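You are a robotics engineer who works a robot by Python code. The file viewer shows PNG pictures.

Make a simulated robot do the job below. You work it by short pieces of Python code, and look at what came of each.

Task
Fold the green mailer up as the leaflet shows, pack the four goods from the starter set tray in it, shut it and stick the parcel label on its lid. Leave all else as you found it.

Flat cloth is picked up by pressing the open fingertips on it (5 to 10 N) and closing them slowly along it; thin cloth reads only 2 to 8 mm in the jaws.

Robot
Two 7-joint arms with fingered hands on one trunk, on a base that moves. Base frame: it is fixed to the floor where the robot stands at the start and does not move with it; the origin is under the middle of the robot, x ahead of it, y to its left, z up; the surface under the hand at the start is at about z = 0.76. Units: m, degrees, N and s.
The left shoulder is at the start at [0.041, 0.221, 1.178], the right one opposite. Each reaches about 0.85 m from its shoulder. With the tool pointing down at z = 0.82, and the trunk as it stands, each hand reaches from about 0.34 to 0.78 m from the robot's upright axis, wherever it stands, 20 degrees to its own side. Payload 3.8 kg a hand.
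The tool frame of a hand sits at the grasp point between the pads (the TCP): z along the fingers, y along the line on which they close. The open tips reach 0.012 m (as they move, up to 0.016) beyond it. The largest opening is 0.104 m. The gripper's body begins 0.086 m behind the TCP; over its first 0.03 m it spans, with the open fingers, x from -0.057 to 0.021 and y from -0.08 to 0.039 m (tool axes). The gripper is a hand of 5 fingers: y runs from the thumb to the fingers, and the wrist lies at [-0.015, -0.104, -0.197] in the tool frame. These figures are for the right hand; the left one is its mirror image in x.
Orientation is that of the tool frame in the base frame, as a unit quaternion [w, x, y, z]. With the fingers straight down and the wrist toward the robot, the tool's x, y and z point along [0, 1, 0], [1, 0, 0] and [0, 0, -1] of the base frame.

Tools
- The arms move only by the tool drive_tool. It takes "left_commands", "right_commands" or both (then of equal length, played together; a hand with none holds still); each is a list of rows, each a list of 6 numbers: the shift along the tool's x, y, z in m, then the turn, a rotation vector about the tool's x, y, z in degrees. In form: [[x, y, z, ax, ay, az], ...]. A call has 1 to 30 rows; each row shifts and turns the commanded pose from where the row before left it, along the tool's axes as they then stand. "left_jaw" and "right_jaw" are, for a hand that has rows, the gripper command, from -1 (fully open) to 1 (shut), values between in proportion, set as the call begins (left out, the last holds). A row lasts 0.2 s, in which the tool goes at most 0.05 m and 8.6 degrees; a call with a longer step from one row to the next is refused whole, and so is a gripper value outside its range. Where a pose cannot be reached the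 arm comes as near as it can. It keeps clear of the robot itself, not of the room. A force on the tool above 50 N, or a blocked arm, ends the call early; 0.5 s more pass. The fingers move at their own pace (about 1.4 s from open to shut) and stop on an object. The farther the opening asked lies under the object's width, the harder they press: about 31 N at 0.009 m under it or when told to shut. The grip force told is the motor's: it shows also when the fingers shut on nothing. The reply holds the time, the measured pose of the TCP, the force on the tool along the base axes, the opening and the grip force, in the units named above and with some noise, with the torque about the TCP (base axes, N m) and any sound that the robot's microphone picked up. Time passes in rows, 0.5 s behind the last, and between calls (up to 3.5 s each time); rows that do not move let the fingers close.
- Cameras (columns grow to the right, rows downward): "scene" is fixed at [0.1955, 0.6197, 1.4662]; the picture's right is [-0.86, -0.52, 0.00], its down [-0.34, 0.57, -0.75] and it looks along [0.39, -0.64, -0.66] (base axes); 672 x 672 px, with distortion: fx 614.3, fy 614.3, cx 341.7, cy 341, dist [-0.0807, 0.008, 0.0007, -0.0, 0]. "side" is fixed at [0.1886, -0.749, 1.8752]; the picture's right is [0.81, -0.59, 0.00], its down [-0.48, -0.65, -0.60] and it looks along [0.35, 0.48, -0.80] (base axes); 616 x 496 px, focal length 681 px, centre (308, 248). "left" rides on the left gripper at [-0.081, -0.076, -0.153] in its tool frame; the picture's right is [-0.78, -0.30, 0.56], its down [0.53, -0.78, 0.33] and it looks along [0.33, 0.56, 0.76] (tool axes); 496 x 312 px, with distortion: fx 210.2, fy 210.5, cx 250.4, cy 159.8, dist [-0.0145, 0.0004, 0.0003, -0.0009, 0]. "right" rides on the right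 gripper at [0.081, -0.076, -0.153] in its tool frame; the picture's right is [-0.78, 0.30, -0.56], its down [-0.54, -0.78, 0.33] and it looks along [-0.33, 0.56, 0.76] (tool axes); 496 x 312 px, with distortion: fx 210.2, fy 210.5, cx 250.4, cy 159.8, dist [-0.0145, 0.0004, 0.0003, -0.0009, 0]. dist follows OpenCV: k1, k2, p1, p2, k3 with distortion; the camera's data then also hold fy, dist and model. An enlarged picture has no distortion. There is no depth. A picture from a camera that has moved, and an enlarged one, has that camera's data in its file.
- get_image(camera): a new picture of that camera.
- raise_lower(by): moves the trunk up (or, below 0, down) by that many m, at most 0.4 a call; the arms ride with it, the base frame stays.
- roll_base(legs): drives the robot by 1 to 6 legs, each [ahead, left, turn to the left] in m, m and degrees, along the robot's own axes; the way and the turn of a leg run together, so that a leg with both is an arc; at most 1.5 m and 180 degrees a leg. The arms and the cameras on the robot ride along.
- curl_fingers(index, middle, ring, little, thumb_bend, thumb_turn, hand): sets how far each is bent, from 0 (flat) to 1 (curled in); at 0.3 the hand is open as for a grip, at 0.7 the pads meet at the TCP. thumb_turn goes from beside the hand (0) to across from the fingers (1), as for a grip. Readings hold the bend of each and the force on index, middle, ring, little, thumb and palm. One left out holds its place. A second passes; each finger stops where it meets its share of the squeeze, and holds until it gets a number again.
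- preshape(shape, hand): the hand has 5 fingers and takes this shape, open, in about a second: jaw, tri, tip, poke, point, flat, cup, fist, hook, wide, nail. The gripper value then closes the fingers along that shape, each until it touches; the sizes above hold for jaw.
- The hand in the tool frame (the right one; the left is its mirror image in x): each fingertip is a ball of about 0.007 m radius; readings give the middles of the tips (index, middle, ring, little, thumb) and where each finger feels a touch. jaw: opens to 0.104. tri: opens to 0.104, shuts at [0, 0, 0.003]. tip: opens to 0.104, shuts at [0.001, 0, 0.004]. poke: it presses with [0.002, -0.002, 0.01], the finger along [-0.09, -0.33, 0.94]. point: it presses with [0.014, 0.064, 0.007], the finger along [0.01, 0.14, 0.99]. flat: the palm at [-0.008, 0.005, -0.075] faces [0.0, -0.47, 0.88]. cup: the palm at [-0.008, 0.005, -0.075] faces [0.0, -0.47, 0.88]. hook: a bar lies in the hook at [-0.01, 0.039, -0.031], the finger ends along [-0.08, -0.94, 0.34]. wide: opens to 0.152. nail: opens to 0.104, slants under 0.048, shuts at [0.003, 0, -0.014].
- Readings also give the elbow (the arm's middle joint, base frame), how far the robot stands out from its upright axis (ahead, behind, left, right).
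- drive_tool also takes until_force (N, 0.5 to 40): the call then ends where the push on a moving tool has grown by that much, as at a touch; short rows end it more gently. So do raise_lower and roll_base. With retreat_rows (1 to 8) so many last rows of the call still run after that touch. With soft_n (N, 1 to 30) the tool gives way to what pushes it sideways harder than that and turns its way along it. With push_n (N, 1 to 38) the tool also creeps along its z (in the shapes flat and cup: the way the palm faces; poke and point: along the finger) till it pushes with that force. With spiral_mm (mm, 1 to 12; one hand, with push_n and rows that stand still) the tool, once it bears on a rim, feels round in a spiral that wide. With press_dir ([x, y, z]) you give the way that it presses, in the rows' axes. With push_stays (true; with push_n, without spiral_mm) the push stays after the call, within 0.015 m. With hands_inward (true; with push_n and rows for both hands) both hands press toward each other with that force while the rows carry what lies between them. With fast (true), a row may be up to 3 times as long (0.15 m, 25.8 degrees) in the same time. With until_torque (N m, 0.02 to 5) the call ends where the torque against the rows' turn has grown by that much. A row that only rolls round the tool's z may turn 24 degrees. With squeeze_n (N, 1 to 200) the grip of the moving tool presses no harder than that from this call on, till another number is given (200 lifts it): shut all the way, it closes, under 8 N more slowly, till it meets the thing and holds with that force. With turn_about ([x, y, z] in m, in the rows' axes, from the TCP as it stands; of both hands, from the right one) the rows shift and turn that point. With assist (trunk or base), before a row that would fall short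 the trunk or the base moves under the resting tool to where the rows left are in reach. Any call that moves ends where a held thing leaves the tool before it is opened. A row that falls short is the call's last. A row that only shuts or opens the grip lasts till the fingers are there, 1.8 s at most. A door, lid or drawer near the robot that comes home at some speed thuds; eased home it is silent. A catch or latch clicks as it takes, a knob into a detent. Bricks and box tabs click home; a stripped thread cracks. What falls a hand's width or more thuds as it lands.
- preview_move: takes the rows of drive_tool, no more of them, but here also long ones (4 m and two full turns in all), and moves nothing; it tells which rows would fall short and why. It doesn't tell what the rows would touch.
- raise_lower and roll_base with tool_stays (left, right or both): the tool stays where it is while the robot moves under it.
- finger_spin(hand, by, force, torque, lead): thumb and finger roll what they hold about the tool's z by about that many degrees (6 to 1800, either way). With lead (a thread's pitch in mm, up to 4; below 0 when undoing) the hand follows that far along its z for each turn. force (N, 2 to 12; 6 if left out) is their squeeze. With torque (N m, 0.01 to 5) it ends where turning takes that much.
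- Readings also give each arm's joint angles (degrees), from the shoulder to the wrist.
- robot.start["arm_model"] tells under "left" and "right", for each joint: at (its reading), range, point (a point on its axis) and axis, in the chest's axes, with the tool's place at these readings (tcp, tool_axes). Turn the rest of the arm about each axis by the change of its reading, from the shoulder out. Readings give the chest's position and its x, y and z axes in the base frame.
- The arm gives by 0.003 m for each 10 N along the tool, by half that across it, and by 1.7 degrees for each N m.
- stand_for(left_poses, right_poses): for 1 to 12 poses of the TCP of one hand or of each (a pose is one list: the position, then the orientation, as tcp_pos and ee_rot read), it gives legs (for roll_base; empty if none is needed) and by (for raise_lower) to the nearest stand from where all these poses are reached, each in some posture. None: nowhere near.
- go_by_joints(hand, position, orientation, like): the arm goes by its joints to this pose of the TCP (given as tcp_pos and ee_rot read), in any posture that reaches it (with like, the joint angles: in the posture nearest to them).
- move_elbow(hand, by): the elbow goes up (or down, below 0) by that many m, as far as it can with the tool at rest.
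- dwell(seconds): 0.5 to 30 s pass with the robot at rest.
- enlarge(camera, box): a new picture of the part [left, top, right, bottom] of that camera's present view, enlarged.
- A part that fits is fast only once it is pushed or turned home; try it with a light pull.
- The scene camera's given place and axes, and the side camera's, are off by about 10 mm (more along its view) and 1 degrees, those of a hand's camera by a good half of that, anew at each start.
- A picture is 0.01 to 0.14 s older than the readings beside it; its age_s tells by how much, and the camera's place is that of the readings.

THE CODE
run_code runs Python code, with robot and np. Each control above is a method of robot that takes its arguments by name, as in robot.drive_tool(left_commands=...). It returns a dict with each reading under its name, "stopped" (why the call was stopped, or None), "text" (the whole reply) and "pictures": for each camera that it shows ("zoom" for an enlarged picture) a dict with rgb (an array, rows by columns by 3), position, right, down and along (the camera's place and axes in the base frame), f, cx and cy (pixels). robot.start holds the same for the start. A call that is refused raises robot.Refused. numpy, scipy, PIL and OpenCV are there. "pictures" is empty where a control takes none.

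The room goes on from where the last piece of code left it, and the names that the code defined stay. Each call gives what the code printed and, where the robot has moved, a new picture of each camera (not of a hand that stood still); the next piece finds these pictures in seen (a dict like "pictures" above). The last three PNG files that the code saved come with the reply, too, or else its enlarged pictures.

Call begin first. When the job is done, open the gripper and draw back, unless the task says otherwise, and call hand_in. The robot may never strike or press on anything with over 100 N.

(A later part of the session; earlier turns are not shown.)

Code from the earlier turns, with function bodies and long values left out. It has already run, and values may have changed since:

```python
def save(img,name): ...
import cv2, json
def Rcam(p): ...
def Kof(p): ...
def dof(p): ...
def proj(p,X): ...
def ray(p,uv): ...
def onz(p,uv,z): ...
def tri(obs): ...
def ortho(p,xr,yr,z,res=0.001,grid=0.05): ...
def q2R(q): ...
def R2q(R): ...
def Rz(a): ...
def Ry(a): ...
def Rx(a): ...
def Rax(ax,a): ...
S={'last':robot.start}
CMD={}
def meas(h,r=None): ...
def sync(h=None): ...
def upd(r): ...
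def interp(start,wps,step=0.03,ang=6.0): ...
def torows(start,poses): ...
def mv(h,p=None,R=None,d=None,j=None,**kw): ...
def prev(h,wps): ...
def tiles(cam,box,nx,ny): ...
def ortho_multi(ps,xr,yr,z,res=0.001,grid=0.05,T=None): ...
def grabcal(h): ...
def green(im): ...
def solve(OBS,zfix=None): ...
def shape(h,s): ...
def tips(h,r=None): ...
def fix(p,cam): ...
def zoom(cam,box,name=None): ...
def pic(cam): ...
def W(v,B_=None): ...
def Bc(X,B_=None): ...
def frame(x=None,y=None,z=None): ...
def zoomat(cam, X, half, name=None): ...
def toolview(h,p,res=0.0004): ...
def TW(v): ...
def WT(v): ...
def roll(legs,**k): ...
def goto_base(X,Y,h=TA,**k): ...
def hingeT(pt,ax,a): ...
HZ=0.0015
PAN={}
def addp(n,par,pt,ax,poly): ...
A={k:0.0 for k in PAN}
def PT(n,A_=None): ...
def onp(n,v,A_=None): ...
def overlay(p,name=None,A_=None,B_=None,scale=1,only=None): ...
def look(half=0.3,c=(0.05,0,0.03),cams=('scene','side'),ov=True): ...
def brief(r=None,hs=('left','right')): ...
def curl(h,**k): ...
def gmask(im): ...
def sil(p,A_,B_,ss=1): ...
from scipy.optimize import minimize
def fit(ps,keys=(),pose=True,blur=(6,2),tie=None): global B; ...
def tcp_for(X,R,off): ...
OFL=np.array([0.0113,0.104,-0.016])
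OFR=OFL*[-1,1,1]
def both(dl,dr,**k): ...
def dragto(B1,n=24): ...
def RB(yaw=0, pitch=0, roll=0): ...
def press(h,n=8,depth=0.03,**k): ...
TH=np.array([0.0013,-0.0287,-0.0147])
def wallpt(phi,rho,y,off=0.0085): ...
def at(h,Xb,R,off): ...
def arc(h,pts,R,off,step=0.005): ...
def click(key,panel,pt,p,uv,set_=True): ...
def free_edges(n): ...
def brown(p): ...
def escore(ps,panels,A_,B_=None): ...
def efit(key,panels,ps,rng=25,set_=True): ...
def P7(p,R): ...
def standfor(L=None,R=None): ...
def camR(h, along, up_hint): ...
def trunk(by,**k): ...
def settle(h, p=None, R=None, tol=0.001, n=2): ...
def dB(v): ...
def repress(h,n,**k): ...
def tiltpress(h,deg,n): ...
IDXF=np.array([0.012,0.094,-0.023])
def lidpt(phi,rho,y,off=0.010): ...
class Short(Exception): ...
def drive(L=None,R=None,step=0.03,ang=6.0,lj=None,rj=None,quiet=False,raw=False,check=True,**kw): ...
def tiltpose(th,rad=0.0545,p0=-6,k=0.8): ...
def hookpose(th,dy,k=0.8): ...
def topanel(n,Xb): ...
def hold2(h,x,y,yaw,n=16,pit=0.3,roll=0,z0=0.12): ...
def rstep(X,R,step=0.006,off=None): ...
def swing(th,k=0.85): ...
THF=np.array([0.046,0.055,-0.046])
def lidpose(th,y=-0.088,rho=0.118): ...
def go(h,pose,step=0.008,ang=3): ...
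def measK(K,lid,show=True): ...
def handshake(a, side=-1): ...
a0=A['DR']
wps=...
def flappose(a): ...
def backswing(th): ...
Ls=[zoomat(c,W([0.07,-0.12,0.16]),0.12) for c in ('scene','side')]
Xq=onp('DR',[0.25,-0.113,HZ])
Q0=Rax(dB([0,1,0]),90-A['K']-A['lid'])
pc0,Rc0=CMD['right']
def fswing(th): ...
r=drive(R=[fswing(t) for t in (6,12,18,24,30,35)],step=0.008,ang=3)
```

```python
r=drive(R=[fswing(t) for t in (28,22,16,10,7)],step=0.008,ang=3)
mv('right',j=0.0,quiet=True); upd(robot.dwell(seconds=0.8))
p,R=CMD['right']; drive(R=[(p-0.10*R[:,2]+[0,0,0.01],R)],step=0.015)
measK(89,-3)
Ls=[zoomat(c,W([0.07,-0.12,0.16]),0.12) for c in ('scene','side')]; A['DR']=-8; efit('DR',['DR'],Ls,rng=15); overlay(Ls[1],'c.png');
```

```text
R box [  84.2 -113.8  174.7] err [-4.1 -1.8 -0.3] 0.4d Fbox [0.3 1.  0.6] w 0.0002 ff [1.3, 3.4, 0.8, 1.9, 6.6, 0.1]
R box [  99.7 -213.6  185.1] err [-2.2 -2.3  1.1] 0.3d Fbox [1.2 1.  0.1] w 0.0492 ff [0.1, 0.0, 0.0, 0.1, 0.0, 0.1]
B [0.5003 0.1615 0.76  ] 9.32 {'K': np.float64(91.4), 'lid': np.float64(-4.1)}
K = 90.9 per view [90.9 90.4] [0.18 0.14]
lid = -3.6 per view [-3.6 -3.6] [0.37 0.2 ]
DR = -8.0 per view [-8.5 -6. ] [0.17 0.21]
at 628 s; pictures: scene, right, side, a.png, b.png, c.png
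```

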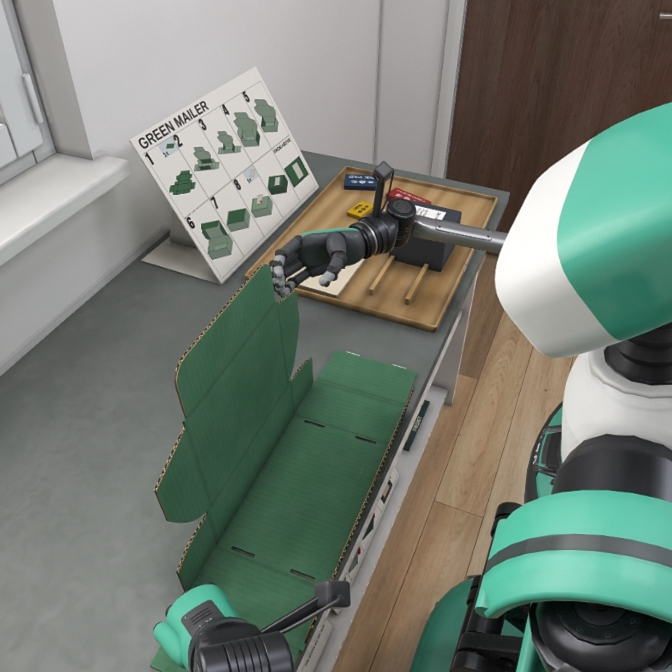

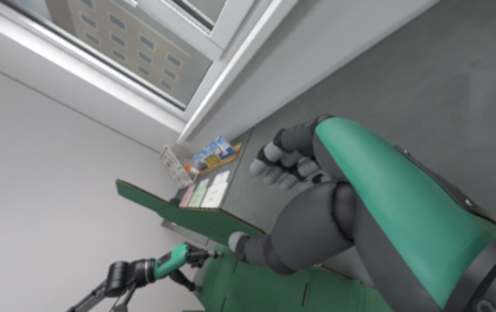

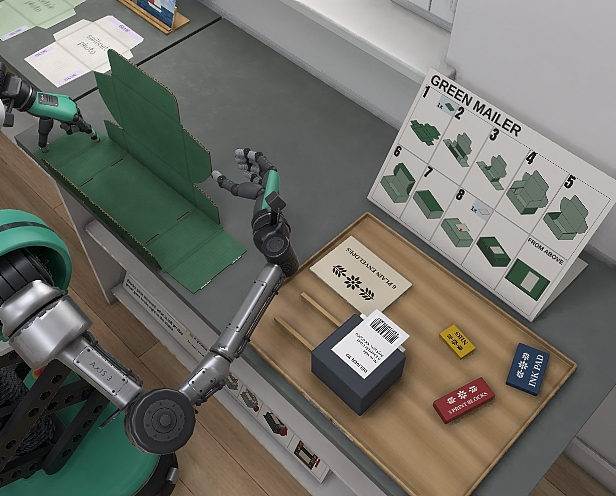

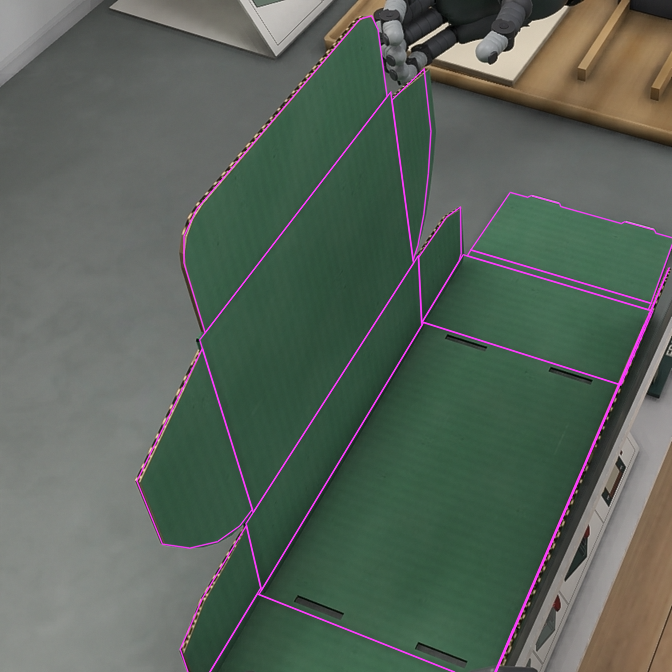

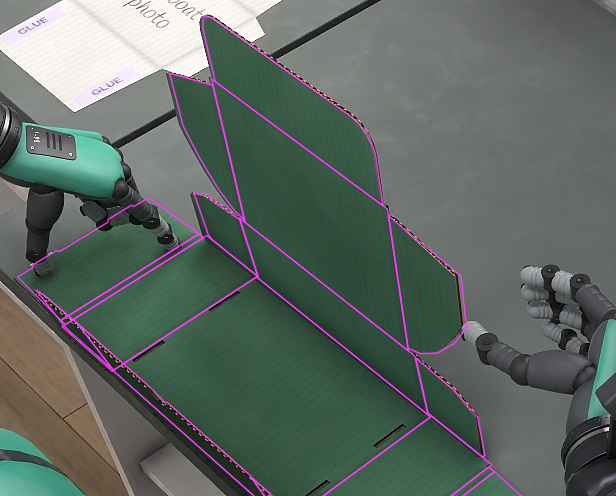

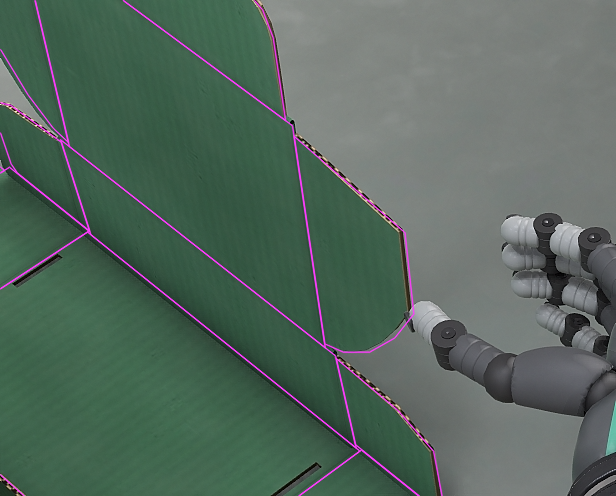

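```python
MCPS=np.array([[0.010,0.031,-0.080],[-0.010,0.035,-0.083],[-0.028,0.029,-0.083],[-0.044,0.018,-0.087]])
FLEN=[(0.047,0.026,0.0155),(0.051,0.029,0.016),(0.048,0.027,0.016),(0.039,0.022,0.0155)]
def fingerchain(i,tip,ratio=0.7):
    m=MCPS[i]; d=np.array([tip[1]-m[1],tip[2]-m[2]]); r=np.linalg.norm(d); l=FLEN[i]
    qs=np.radians(np.arange(0,121,1.0))
    e=l[0]+l[1]*np.exp(1j*qs)+l[2]*np.exp(1j*qs*(1+ratio)); k=np.argmin(abs(abs(e)-r)); q=qs[k]
    a=np.angle(d[0]+1j*d[1])-np.angle(e[k]); z=m[1]+1j*m[2]
    p1=z+l[0]*np.exp(1j*a); p2=p1+l[1]*np.exp(1j*(a+q))
    return [m,np.array([m[0]+(tip[0]-m[0])*.5,p1.real,p1.imag]),np.array([m[0]+(tip[0]-m[0])*.8,p2.real,p2.imag]),np.array(tip)]
THUMBS=[([0,-0.059,0.002],[0.003,-0.042,-0.05],[0.001,-0.054,-0.017]),([0,-0.008,0.003],[0.003,-0.033,-0.047],[0.001,-0.021,-0.015]),
 ([0,-0.030,0.003],[0.003,-0.042,-0.05],[0.001,-0.042,-0.015]),
 ([0.001,-0.028,-0.0147],[0.003,-0.045,-0.05],[0.001,-0.051,-0.02]),([0.007,0,-0.039],[0.008,-0.044,-0.05],[0.008,-0.02,-0.025]),
 ([0.018,0.034,-0.0275],[0.025,-0.013,-0.057],[0.022,0.015,-0.033]),([0.046,0.054,-0.046],[0.04,0.003,-0.072],[0.046,0.035,-0.055]),([0,-0.083,-0.014],[0.003,-0.045,-0.052],[0.001,-0.068,-0.026])]
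def spheres(ft,h):
    ft=np.array(ft,float)
    if h=='left': ft=ft*[-1,1,1]
    out=[]
    def seg(n,a,b,r0,r1,k=4):
        for s in np.linspace(0,1,k): out.append((n,np.asarray(a)*(1-s)+np.asarray(b)*s,r0*(1-s)+r1*s))
    for i,n in enumerate(('idx','mid','ring','lit')):
        c=fingerchain(i,ft[i]); seg(n+'1',c[0],c[1],0.009,0.009,5); seg(n+'2',c[1],c[2],0.009,0.008,3); seg(n+'3',c[2],c[3],0.008,0.0075,3)
    t=min(THUMBS,key=lambda t:np.linalg.norm(np.array(t[0])-ft[4])); dlt=ft[4]-t[0]
    mc=np.array(t[1])+0.3*dlt; ip=np.array(t[2])+0.75*dlt
    seg('th1',[0.010,-0.028,-0.097],mc,0.014,0.012,5); seg('th2',mc,ip,0.01,0.009,4); seg('th3',ip,ft[4],0.009,0.0078,3)
    for x in (0.008,-0.016,-0.042): seg('palm',[x*0.8-0.003,-0.045,-0.118],[x,0.022 if x>-0.03 else 0.01,-0.085],0.017,0.013,5)
    seg('wrist',[-0.015,-0.068,-0.142],[-0.015,-0.104,-0.197],0.037,0.048,3)
    seg('cam',[0.02,-0.085,-0.165],[0.085,-0.083,-0.163],0.012,0.012,5); out.append(('cam',np.array([0.087,-0.085,-0.165]),0.021))
    C=np.array([o[1] for o in out]); 
    if h=='left': C=C*[-1,1,1]
    return [o[0] for o in out],C,np.array([o[2] for o in out])
def polydist(P,poly):
    # P in panel frame
    a=poly[:,:2]; b=np.roll(a,-1,0); q=P[:,None,:2]; ab=b-a
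    t=np.clip(((q-a)*ab).sum(2)/(ab*ab).sum(1),0,1); d=np.linalg.norm(q-(a+t[...,None]*ab),axis=2).min(1)
    cond=((a[:,1]>q[...,1])!=(b[:,1]>q[...,1]))&(q[...,0]<(b[:,0]-a[:,0])*(q[...,1]-a[:,1])/(b[:,1]-a[:,1]+1e-12)+a[:,0])
    d[cond.sum(1)%2==1]=0
    return np.hypot(d,P[:,2]-HZ)-0.00125
def handpts(h,pose=None,ft=None):
    n,C,r=spheres(ft if ft is not None else S['last'][h+'_fingertips'],h); p,R=pose or CMD[h]
    return n,Bc(C@R.T+p),r
def clear(h,pose=None,A_=None,ft=None,thr=0.006,other=True,show=True,skip=()):
    n,C,r=handpts(h,pose,ft); res={}
    for k in PAN:
        if k in skip: continue
        M=np.linalg.inv(PT(k,A_)); d=polydist(C@M[:3,:3].T+M[:3,3],PAN[k][3])-r
        for nn,dd in zip(n,d):
            if dd<thr: res[(k,nn)]=min(res.get((k,nn),1),dd)
    for nn,dd in zip(n,C[:,2]-r):
        if dd<thr: res[('table',nn)]=min(res.get(('table',nn),1),dd)
    if other is not False:
        o='left' if h=='right' else 'right'
        n2,C2,r2=handpts(o) if other is True else handpts(o,*other)
        D=np.linalg.norm(C[:,None]-C2[None],axis=2)-r[:,None]-r2[None]; i,j=np.unravel_index(D.argmin(),D.shape)
        if D[i,j]<thr+0.01: res[('other:'+n2[j],n[i])]=D[i,j]
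    s=' '.join('%s/%s %.0f'%(a,b,v*1000) for (a,b),v in sorted(res.items(),key=lambda t:t[1])[:8])
    if show: print('   clr:',s)
    return s
def drawhand(p,h,name,im=None):
    im=(np.ascontiguousarray(p['rgb']).astype(np.uint8).copy() if im is None else im); n,C,r=handpts(h,meas(h)); X=W(C); uv=proj(p,X); d=(X-p['position'])@p['along']
    for u,rr,dd in zip(uv,r,d):
        if dd>0.02: cv2.circle(im,(int(u[0]),int(u[1])),int(rr*p['f']/dd),(255,255,0),1,cv2.LINE_AA)
    save(im,name)
shape('right','point')
mv('right',W([0.07,-0.27,0.10]),RB(85,25))
drawhand(zoomat('scene',meas('right')[0]+[0,-0.05,0.05],0.14),'right','a.png'); drawhand(zoomat('side',meas('right')[0]+[0,-0.05,0.05],0.14),'right','b.png')
drawhand(zoomat('side',meas('left')[0]+[0,0,0.08],0.14),'left','c.png'); print(S['last']['right_fingertips'],S['last']['right_elbow'])
```

```text
right point bend [0.29, 0.97, 0.98, 0.97, 0.99, 0.62] tips [[0.0138, 0.0626, -0.0009], [-0.0101, -0.0084, -0.052], [-0.0245, -0.0095, -0.0602], [-0.0383, -0.0111, -0.0627], [0.019, 0.0334, -0.027]]
R box [  66.2 -273.1  100.5] err [-3.2 -3.6  0.5] 0.6d Fbox [-0.1  0.2 -1.1] w 0.0002 ff [0.0, 0.1, 0.0, 0.1, 0.0, 0.1]
[[0.0146, 0.0629, -0.0001], [-0.0104, -0.0071, -0.0574], [-0.0248, -0.0104, -0.0622], [-0.0372, -0.0104, -0.0671], [0.0178, 0.0312, -0.0264]] [0.308, -0.2719, 0.8954]
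at 638 s; pictures: scene, right, side, a.png, b.png, c.png
```

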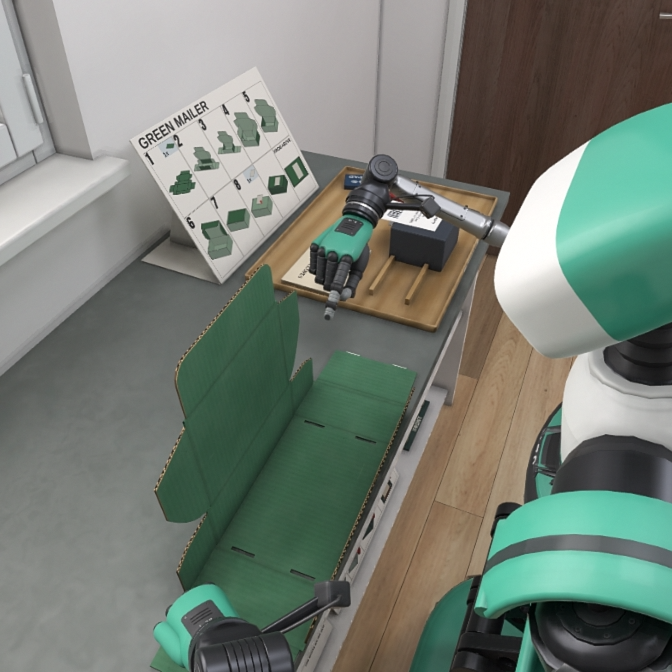

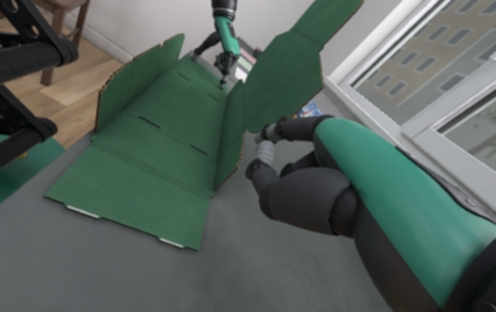

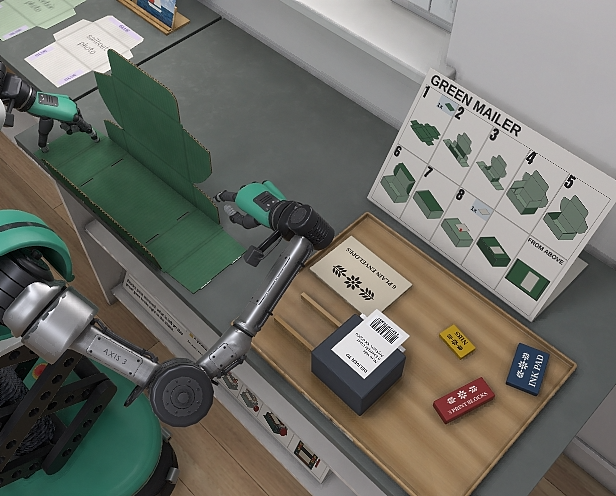

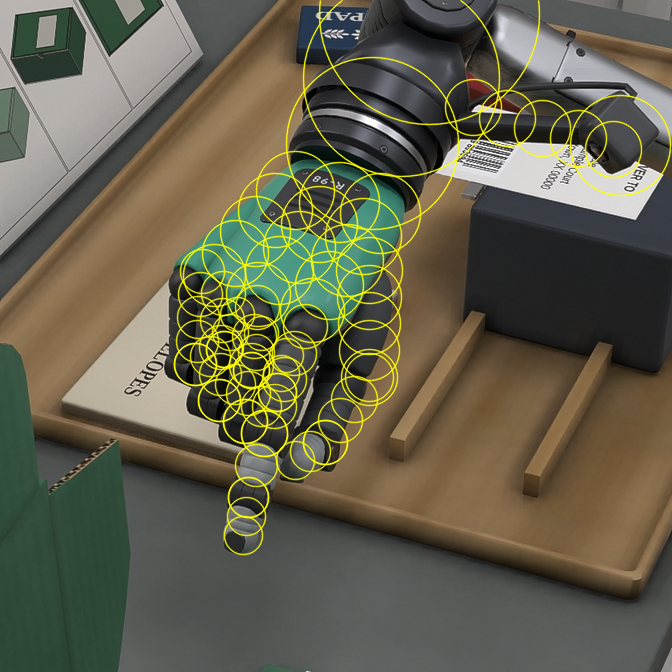

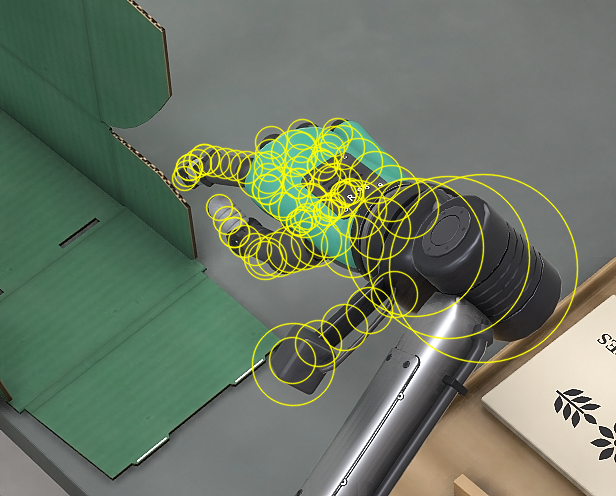

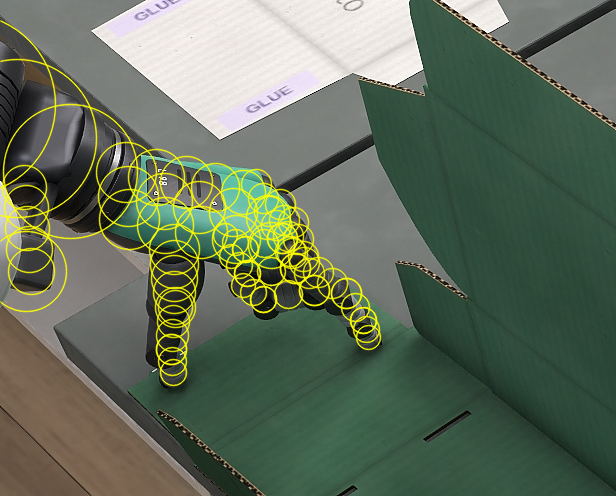

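```python
mv('left',d=[0,0,0.11],quiet=True)
drive(L=[(W([-0.01,0.16,0.13]),RB(-70))],quiet=True)
clear('left',(W([-0.003,0.04,0.12]),RB(-88))); clear('left',(W([-0.003,0.04,0.012]),RB(-88)),skip=('base',))
hold2('left',-0.003,0.04,-88,n=16)
PTI=np.array([0.0146,0.0629,0.0])
def earpt(e,a,d=0.058,hh=0.032,off=0.0095,A_=None):
    A_=dict(A_ or A); A_[e]=a; s=1 if e[-1]=='L' else -1; f=1 if e[0]=='K' else -1
    return onp(e,[f*(0.0765+hh),s*(0.115+d),HZ-off],A_),A_
def earposeR(a):
    X,A_=earpt('KeR',a); return at('right',X,RB(88-0.3*a,25),PTI),A_
for a in (-10,0,30,60,90,120):
    ps,A_=earposeR(a); A_['KeR']=max(a,0); print(a,end=''); clear('right',ps,A_)
print(prev('right',[earposeR(a)[0] for a in range(-10,130,10)])[:200])
```

```text
clr: 
   clr: table/idx3 0 table/th3 2
L box [-3.9 39.2  8.9] err [0. 0. 0.] 0.0d Fbox [-0.2  1.2 16.7] w 0.0896 ff [5.1, 0.0, 0.0, 0.0, 12.0, 0.1]
-10   clr: 
0   clr: KeR/idx3 1 KeR/idx2 1
30   clr: KeR/idx3 1 KeR/idx2 3
60   clr: KeR/idx3 1 KeR/idx2 5
90   clr: KeR/idx3 1
120   clr: KeR/idx3 1
every row is in reach
right fingertips at the last pose, as now bent (base frame): [[0.507, 0.137, 0.792], [0.486, 0.049, 0.814], [0.497, 0.038, 0.818], [0.507, 0.03, 0.822], [0.484, 0.104, 0.803]]
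at 649 s; pictures: scene, left, side
```

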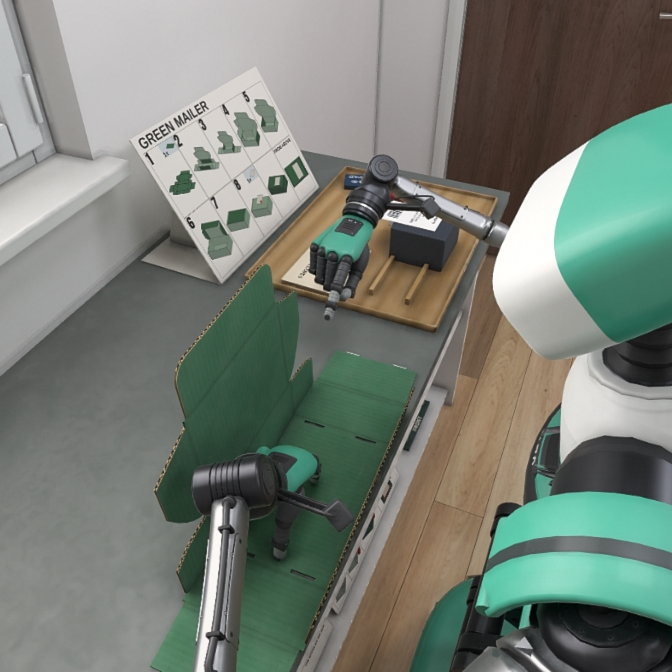

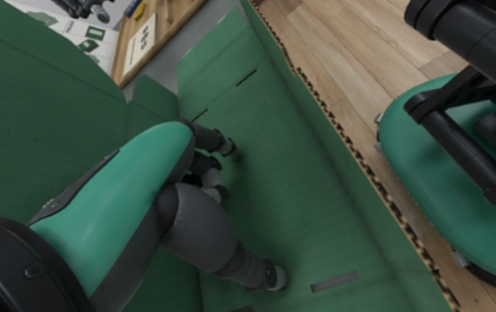

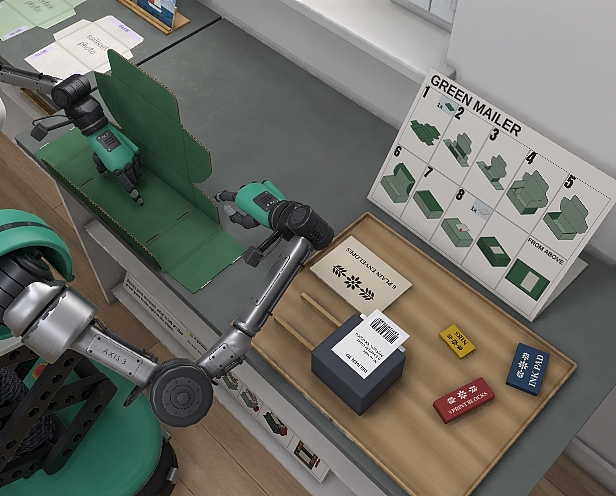

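```python
p,R=earposeR(-12)[0]
drive(R=[(p+dB([0,-0.04,0.01]),R),(p,R)],step=0.015)
for a0_,a1_ in ((0,30),(40,60),(70,90)):
    r=drive(R=[earposeR(a)[0] for a in range(a0_,a1_+1,10)],step=0.006,ang=3); print('  ',r.get('right_touch'))
A['KeR']=90
def earmeas(e,a,rng=25):
    A[e]=a; s=1 if e[-1]=='L' else -1; f=1 if e[0]=='K' else -1
    Ls=[zoomat(c,W([f*0.04,s*0.115,0.04]),0.075) for c in ('scene','side')]
    efit(e,[e],Ls,rng=rng); overlay(Ls[0],'a.png'); overlay(Ls[1],'b.png'); return Ls
earmeas('KeR',90);
```

```text
R box [ 111.7 -229.2    6.6] err [-1.3 -3.2 -0.6] 0.2d Fbox [ 0.7 -0.1 -0.6] w 0.0002 ff [0.0, 0.0, 0.1, 0.1, 0.1, 0.0]
R box [  56.  -233.1    7.1] err [-2.  -4.7  0.5] 0.3d Fbox [ 1.2 -0.9 -0.5] w 0.0002 ff [0.9, 0.0, 0.0, 0.0, 0.0, 0.0]
   [[0.0186, 0.0665, 0.0033], None, None, None, None]
R box [  23.5 -214.     5.5] err [-0.7 -3.3 -0.7] 0.4d Fbox [ 0.8 -0.8  0.3] w 0.0002 ff [0.7, 0.0, 0.1, 0.0, 0.1, 0.0]
   [[0.0185, 0.0679, 0.0054], None, None, None, None]
R box [   0.8 -185.1    5.7] err [-1.7 -4.  -0.3] 0.2d Fbox [-0.1 -1.3 -0.2] w 0.0963 ff [0.7, 0.1, 0.0, 0.0, 0.0, 0.1]
   [[0.0188, 0.0685, 0.0047], None, None, None, None]
KeR = 85.5 per view [85.  88.5] [0.28 0.19]
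at 664 s; pictures: scene, right, side, a.png, b.png
```

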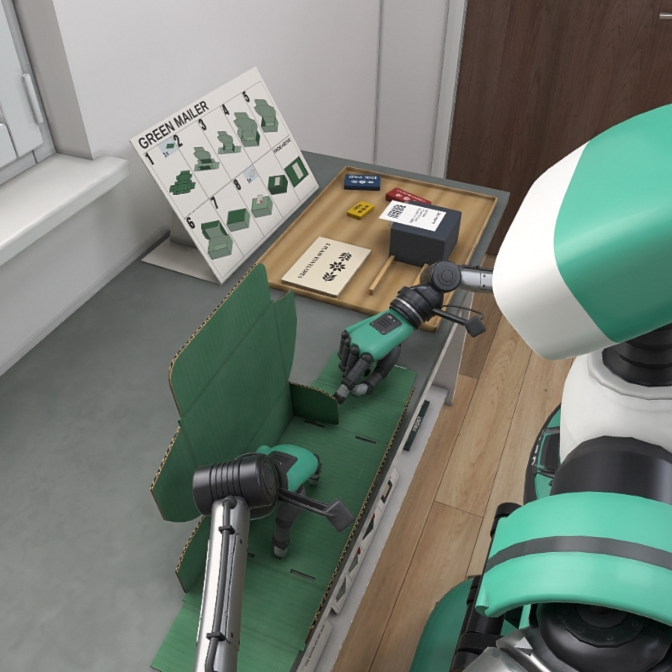

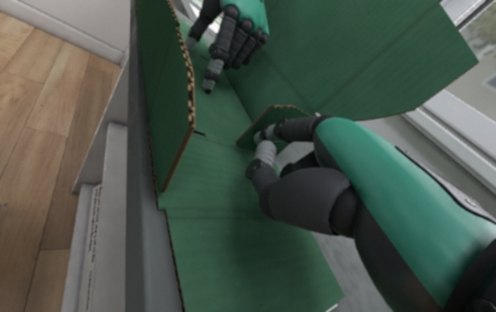

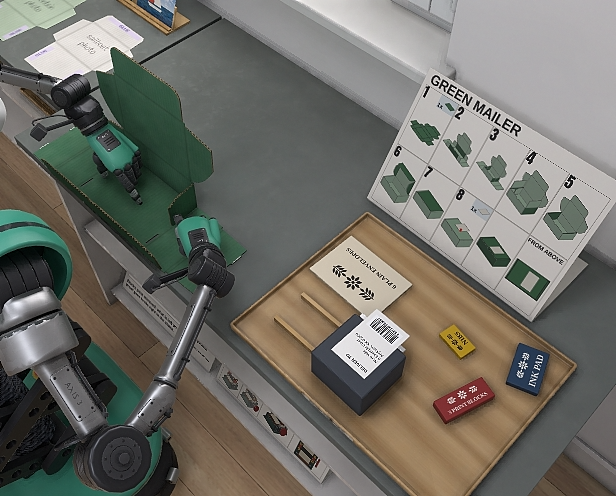

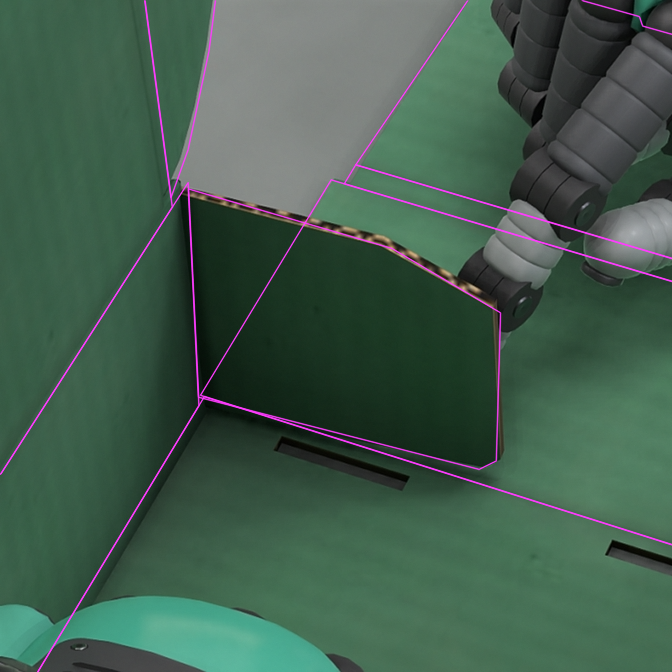

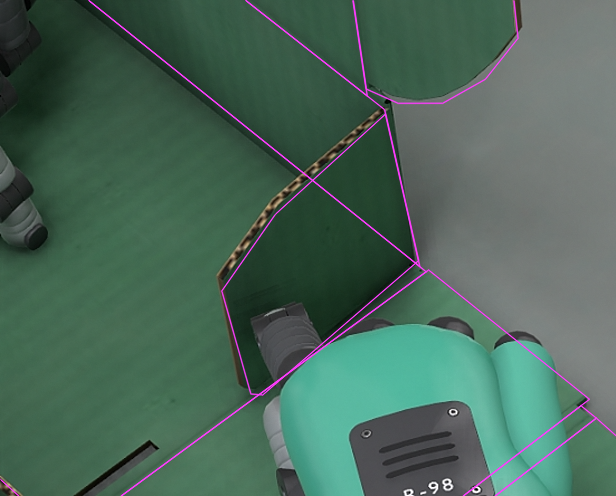

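```python
r=drive(R=[earposeR(a)[0] for a in (100,110,119)],step=0.006,ang=3)
earmeas('KeR',115)
r=drive(R=[earposeR(a)[0] for a in (105,90,70)],step=0.008,ang=3)
earmeas('KeR',85);
```

```text
R box [  -3.8 -152.     7. ] err [-0.7 -3.   0.9] 0.3d Fbox [-0.6 -0.8 -0.7] w 0.0 ff [0.6, 0.0, 0.0, 0.0, 0.0, 0.1]
KeR = 114.5 per view [114.5 120.5] [0.23 0.08]
R box [  14.6 -205.1    5.9] err [-0.8 -3.3 -0.2] 0.4d Fbox [ 0.2 -0.1  0.2] w 0.0 ff [0.0, 0.0, 0.0, 0.0, 0.0, 0.0]
KeR = 82.0 per view [74. 82.] [0.19 0.19]
at 672 s; pictures: scene, right, side, a.png, b.png
```

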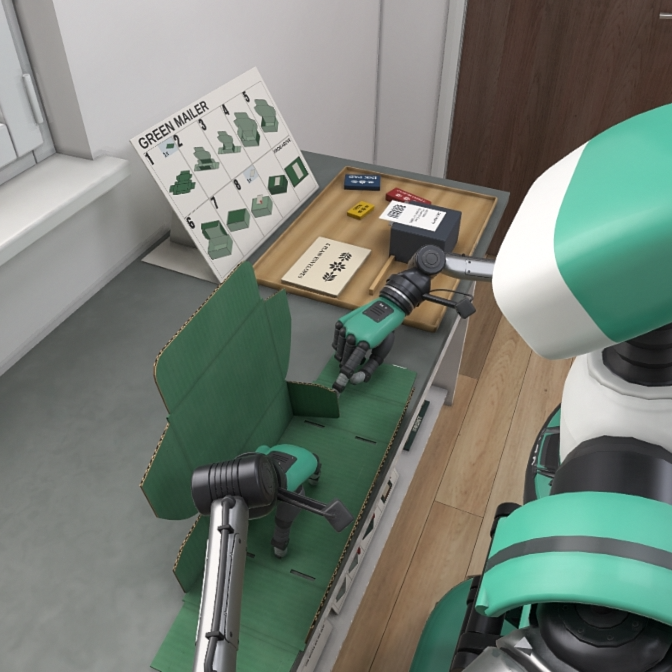

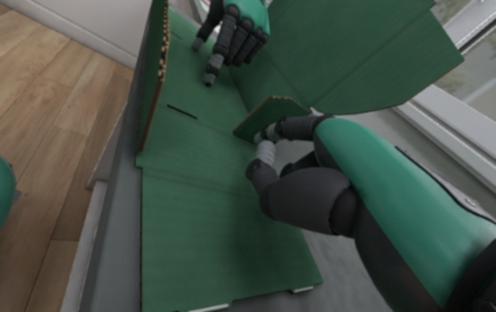

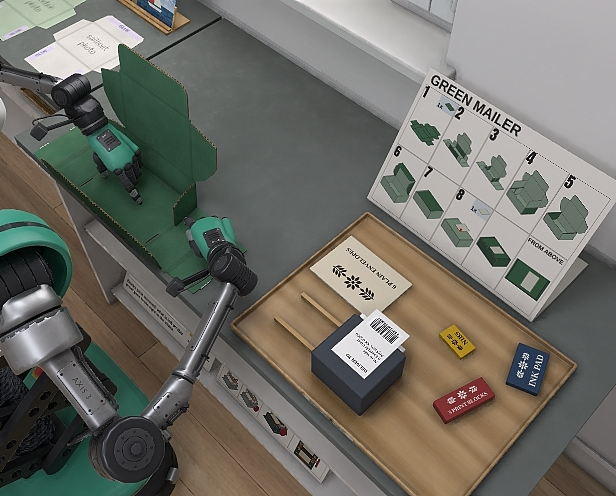

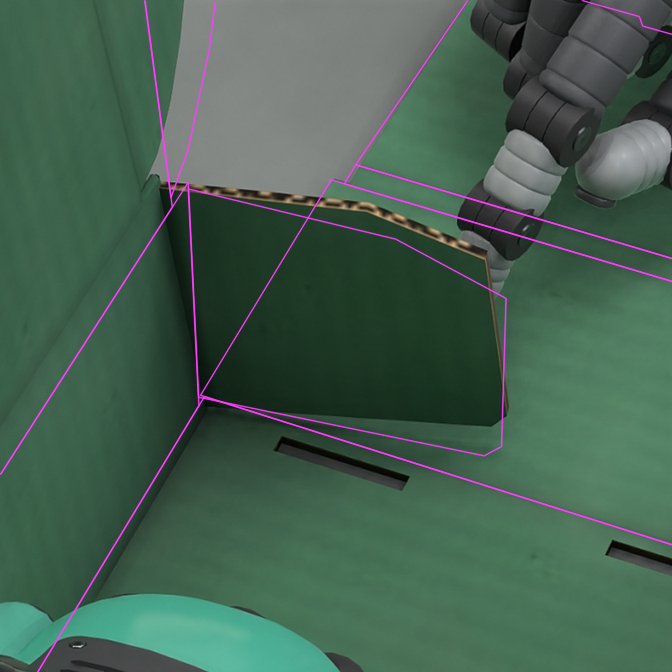

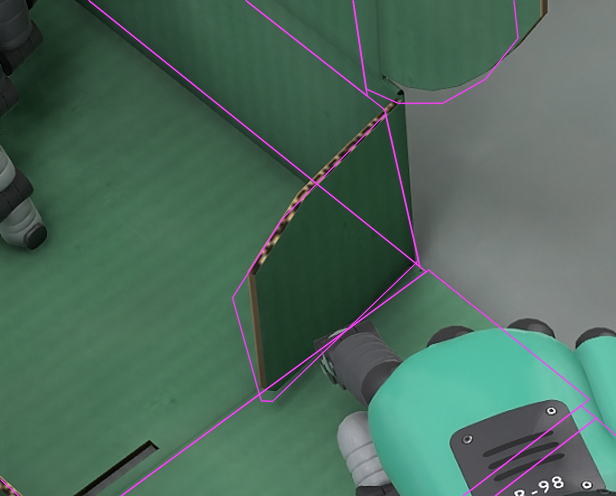

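```python
def jfit(keys,panels,ps,rng=8):
    def f(x):
        A_=dict(A); A_.update(zip(keys,x)); return -escore(ps,panels,A_)
    import itertools
    x0=np.array([A[k] for k in keys]); best=min((x0+np.array(d) for d in itertools.product(np.arange(-rng,rng+.1,rng/4),repeat=len(keys))),key=f)
    s=minimize(f,best,method='Nelder-Mead',options=dict(xatol=0.1,fatol=1e-5,initial_simplex=np.vstack([best,best+np.eye(len(keys))])))
    A.update({k:float(v) for k,v in zip(keys,s.x)}); print({k:round(A[k],1) for k in keys},round(-s.fun,2))
def mK():
    Ls=[zoomat(c,W([0.07,0,0.13]),0.19) for c in ('scene','side')]
    jfit(['K','lid'],['KeL','KeR','tuck','DL','DR'],Ls,rng=6); return Ls
A.update(K=84,KeR=80)
mK()
upd(robot.dwell(seconds=15)); Ls=mK(); overlay(Ls[0],'c.png')
earmeas('KeR',80);
```

```text
{'K': 86.1, 'lid': -4.3} 0.4
{'K': 86.2, 'lid': -4.4} 0.4
KeR = 80.0 per view [78.5 80.5] [0.26 0.27]
at 692 s; pictures: scene, side, c.png, a.png, b.png
```

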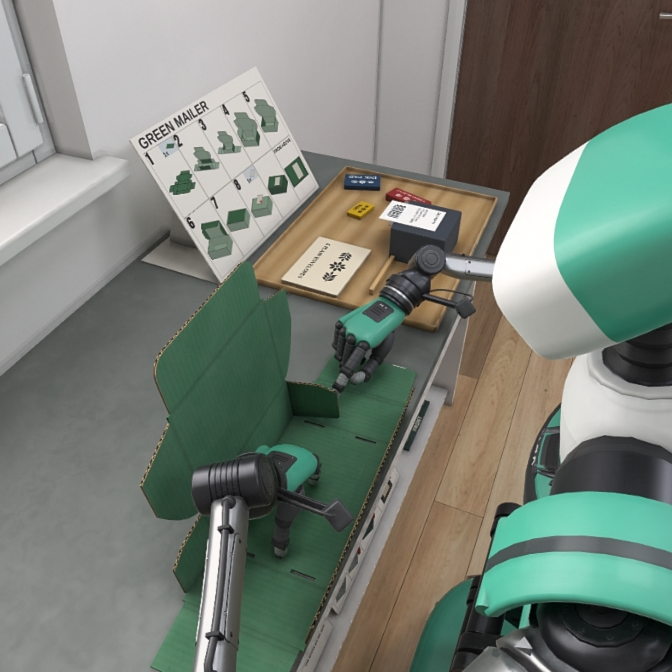

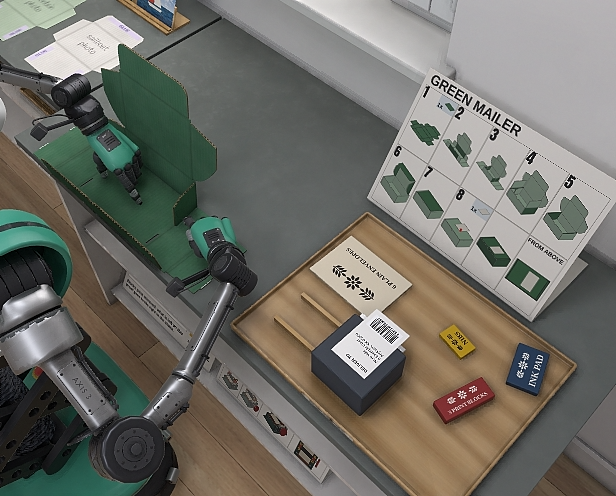

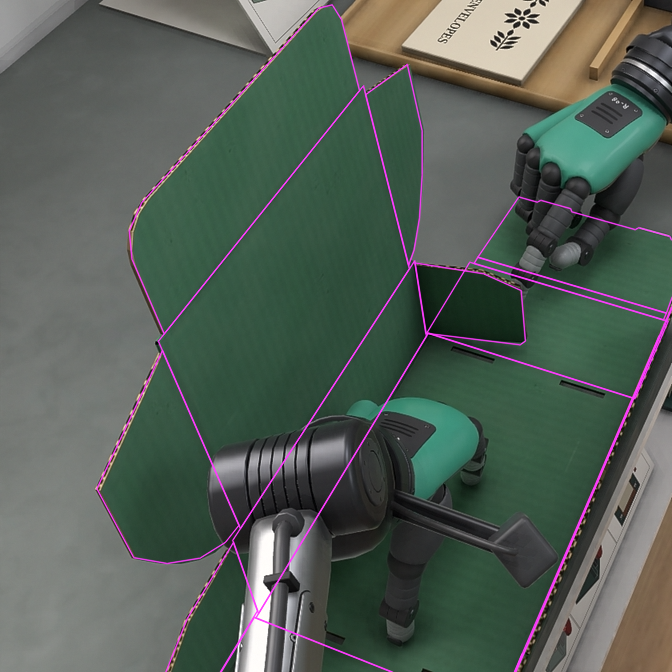

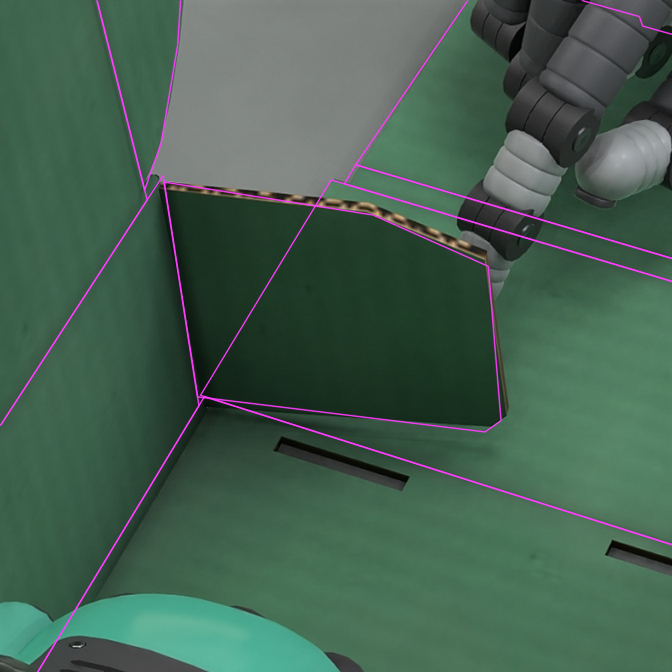

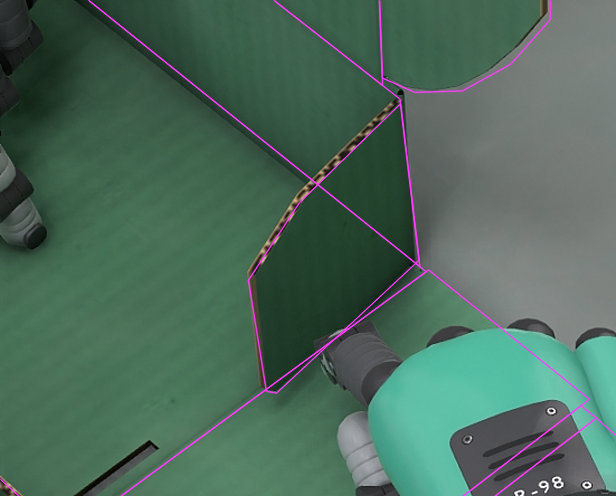

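```python
A['K']=88
r=drive(R=[earposeR(a)[0] for a in (90,100,110,120,127)],step=0.006,ang=3)
r=drive(R=[earposeR(a)[0] for a in (110,90,70)],step=0.008,ang=3)
mv('right',d=dB([0,-0.04,0.03]),quiet=True)
mK(); earmeas('KeR',88);
```

```text
R box [  -2.6 -143.6    8.4] err [-2.2 -3.3 -0.3] 0.5d Fbox [-0.3 -0.7  0.2] w 0.0963 ff [0.6, 0.1, 0.0, 0.0, 0.1, 0.1]
R box [  15.9 -205.3    7.1] err [-1.1 -3.6 -1.6] 0.3d Fbox [-0.4  0.5 -0.1] w 0.0963 ff [0.0, 0.0, 0.1, 0.0, 0.0, 0.1]
{'K': 85.3, 'lid': -4.7} 0.36
KeR = 86.5 per view [85.5 87.5] [0.28 0.22]
at 703 s; pictures: scene, right, side, a.png, b.png
```

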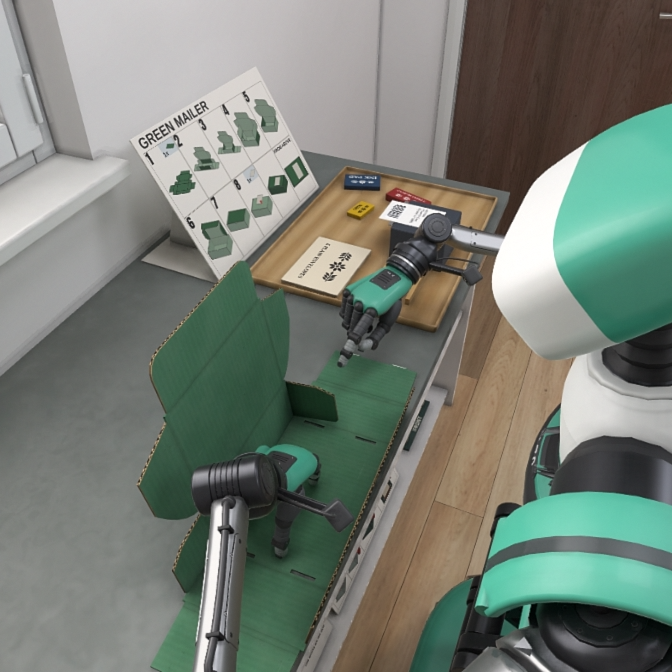

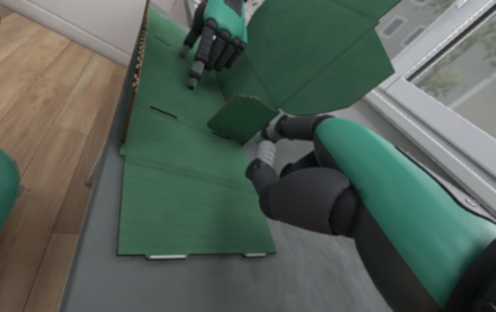

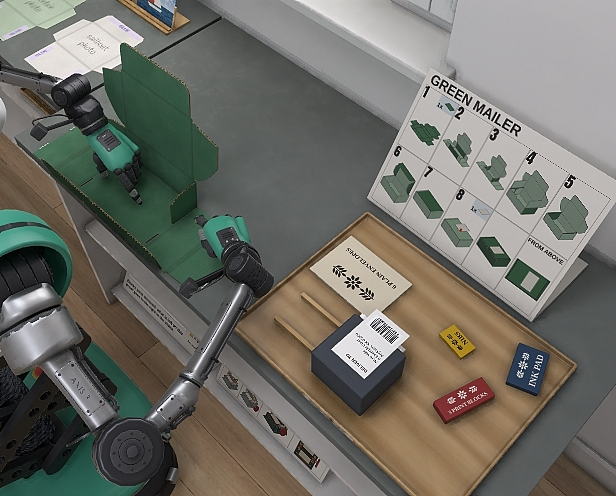

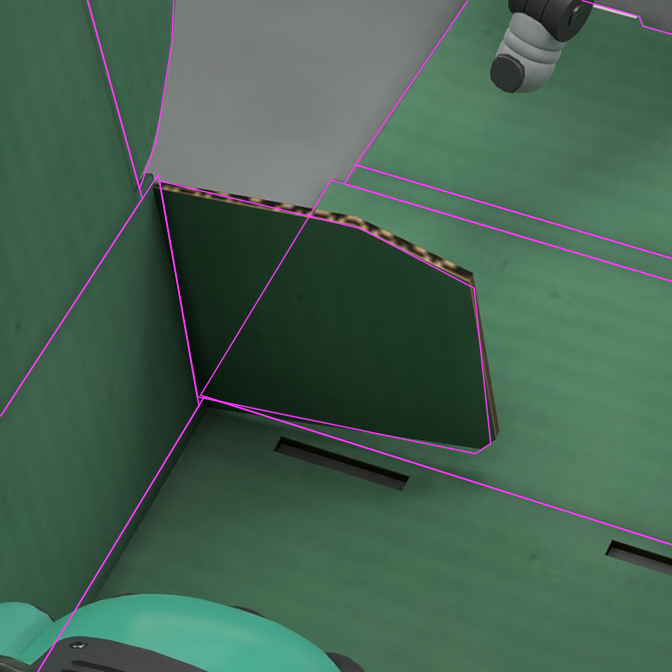

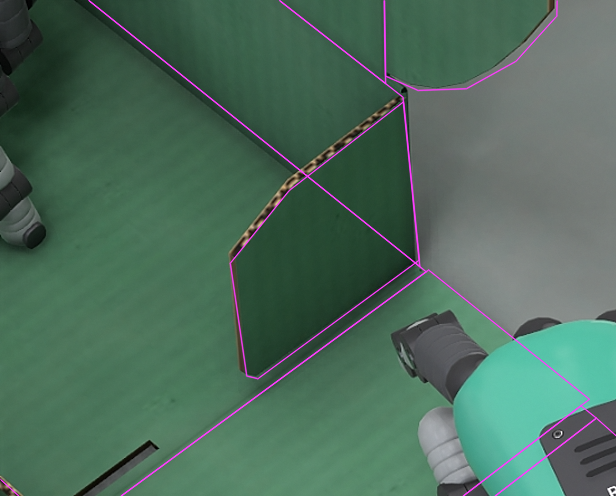

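```python
print(TH,PTI,IDXF,THF,OFL,OFR,HZ)
for k,v in PAN.items(): print(k,v[:3])
o=look(0.33,(0.03,0,0.05))
brief()
```

```text
[ 0.0013 -0.0287 -0.0147] [0.0146 0.0629 0.    ] [ 0.012  0.094 -0.023] [ 0.046  0.055 -0.046] [ 0.0113  0.104  -0.016 ] [-0.0113  0.104  -0.016 ] 0.0015
base (None, (0, 0, 0.0015), (1, 0, 0))
F ('base', (-0.0765, 0, 0.0015), (0, 1, 0))
K ('base', (0.0765, 0, 0.0015), (0, -1, 0))
lid ('K', (0.151, 0, 0.0015), (0, -1, 0))
tuck ('lid', (0.3005, 0, 0.0015), (0, -1, 0))
FeL ('F', (0, 0.115, 0.0015), (1, 0, 0))
KeL ('K', (0, 0.115, 0.0015), (1, 0, 0))
SL ('base', (0, 0.118, 0.0015), (1, 0, 0))
PL ('SL', (0, 0.193, 0.0015), (1, 0, 0))
IL ('PL', (0, 0.2, 0.0015), (1, 0, 0))
DL ('lid', (0, 0.107, 0.0015), (1, 0, 0))
FeR ('F', (0, -0.115, 0.0015), (-1, 0, 0))
KeR ('K', (0, -0.115, 0.0015), (-1, 0, 0))
SR ('base', (0, -0.118, 0.0015), (-1, 0, 0))
PR ('SR', (0, -0.193, 0.0015), (-1, 0, 0))
IR ('PR', (0, -0.2, 0.0015), (-1, 0, 0))
DR ('lid', (0, -0.107, 0.0015), (-1, 0, 0))
L box [-2.8 40.1 10.9] err [0.9 1.1 2. ] 0.4d Fbox [ 1.2 -0.8 17. ] w 0.0865 ff [9.0, 0.0, 0.0, 0.1, 7.9, 0.0]
R box [  17.1 -243.9   38.9] err [-0.2 -2.   0.2] 0.3d Fbox [ 0.6  0.1 -1. ] w 0.0963 ff [0.1, 0.0, 0.0, 0.1, 0.0, 0.0]
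at 706 s; pictures: a.png, b.png
```

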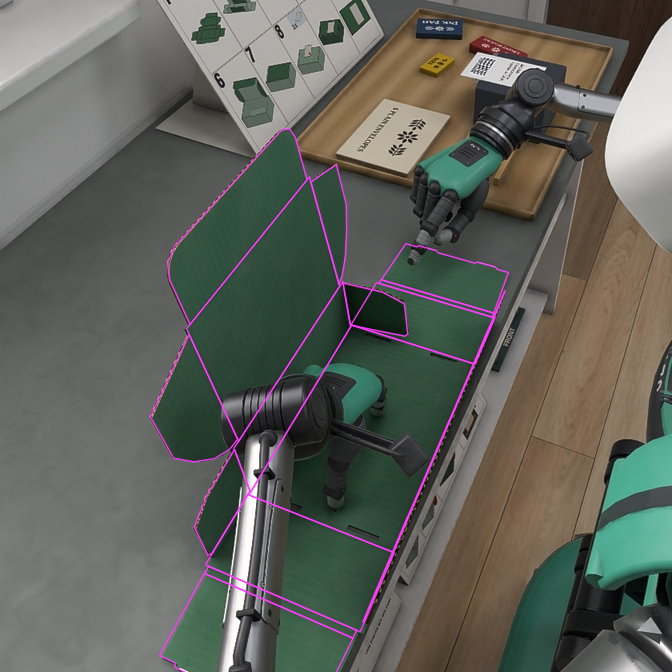

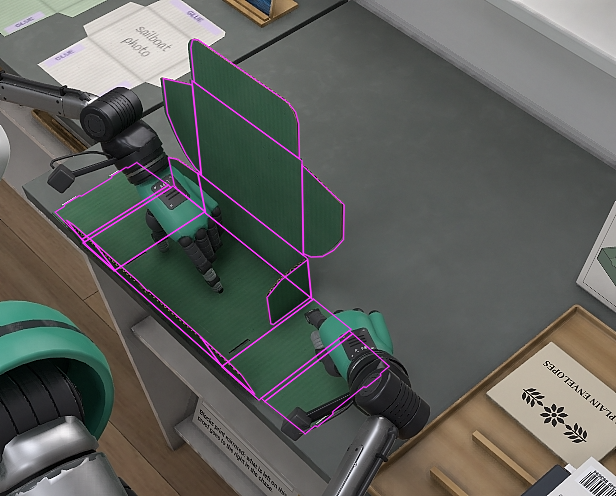

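```python
mv('left',d=[0,0,0.02],step=0.005)
mv('left',d=[0,0,0.11])
drive(L=[(W([-0.02,0.26,0.14]),RB(-80,15))])
shape('left','point')
PTL=PTI*np.array([-1,1,1])
def earposeL(a):
    X,A_=earpt('KeL',a); return at('left',X,RB(-(88-0.3*a),25),PTL),A_
for a in (-15,0,20,45,70,90,110,127):
    p,A_=earposeL(a); print(a,np.round(Bc(p[0]),3)); clear('left',p,A_,other=False)
print(prev('left',[earposeL(a)[0] for a in (0,45,90,127)])[:400])
```

```text
L box [-4.9 40.5 23.9] err [-1.2  1.1 -5. ] 0.3d Fbox [ 0.7 -0.5  0.1] w 0.0989 ff [0.1, 0.0, 0.0, 0.0, 0.1, 0.0]
L box [ -2.9  39.  132.2] err [ 1.   0.  -6.7] 0.3d Fbox [-0.5 -0.1  0.3] w 0.1024 ff [0.1, 0.0, 0.0, 0.0, 0.0, 0.0]
L box [-21.4 262.2 135. ] err [-1.7  1.9 -5. ] 0.2d Fbox [0.5 0.8 0.5] w 0.1024 ff [0.0, 0.1, 0.1, 0.0, 0.0, 0.1]
left point bend [0.28, 0.96, 0.97, 0.96, 1.0, 0.57] tips [[-0.0139, 0.0629, -0.0001], [0.0088, -0.0082, -0.0521], [0.0252, -0.0105, -0.059], [0.0372, -0.0089, -0.0618], [-0.0188, 0.0342, -0.0263]]
-15 [0.12  0.225 0.005]
   clr: KeL/idx2 -3 KeL/idx3 -1 KeL/idx1 3
0 [0.101 0.23  0.006]
   clr: KeL/idx2 -1 KeL/idx3 0 KeL/idx1 5
20 [0.075 0.231 0.008]
   clr: KeL/idx3 1 KeL/idx2 2
45 [0.044 0.222 0.01 ]
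   clr: KeL/idx3 1 KeL/idx2 4
70 [0.019 0.202 0.011]
   clr: KeL/idx3 1 KeL/idx2 6
90 [0.006 0.181 0.012]
   clr: KeL/idx3 1
110 [0.001 0.159 0.012]
   clr: KeL/idx3 1
127 [0.002 0.141 0.011]
   clr: KeL/idx3 1
every row is in reach
left fingertips at the last pose, as now bent (base frame): [[0.485, 0.323, 0.792], [0.435, 0.396, 0.809], [0.441, 0.412, 0.815], [0.448, 0.421, 0.817], [0.453, 0.343, 0.804]]
at 714 s; pictures: scene, left, side
```

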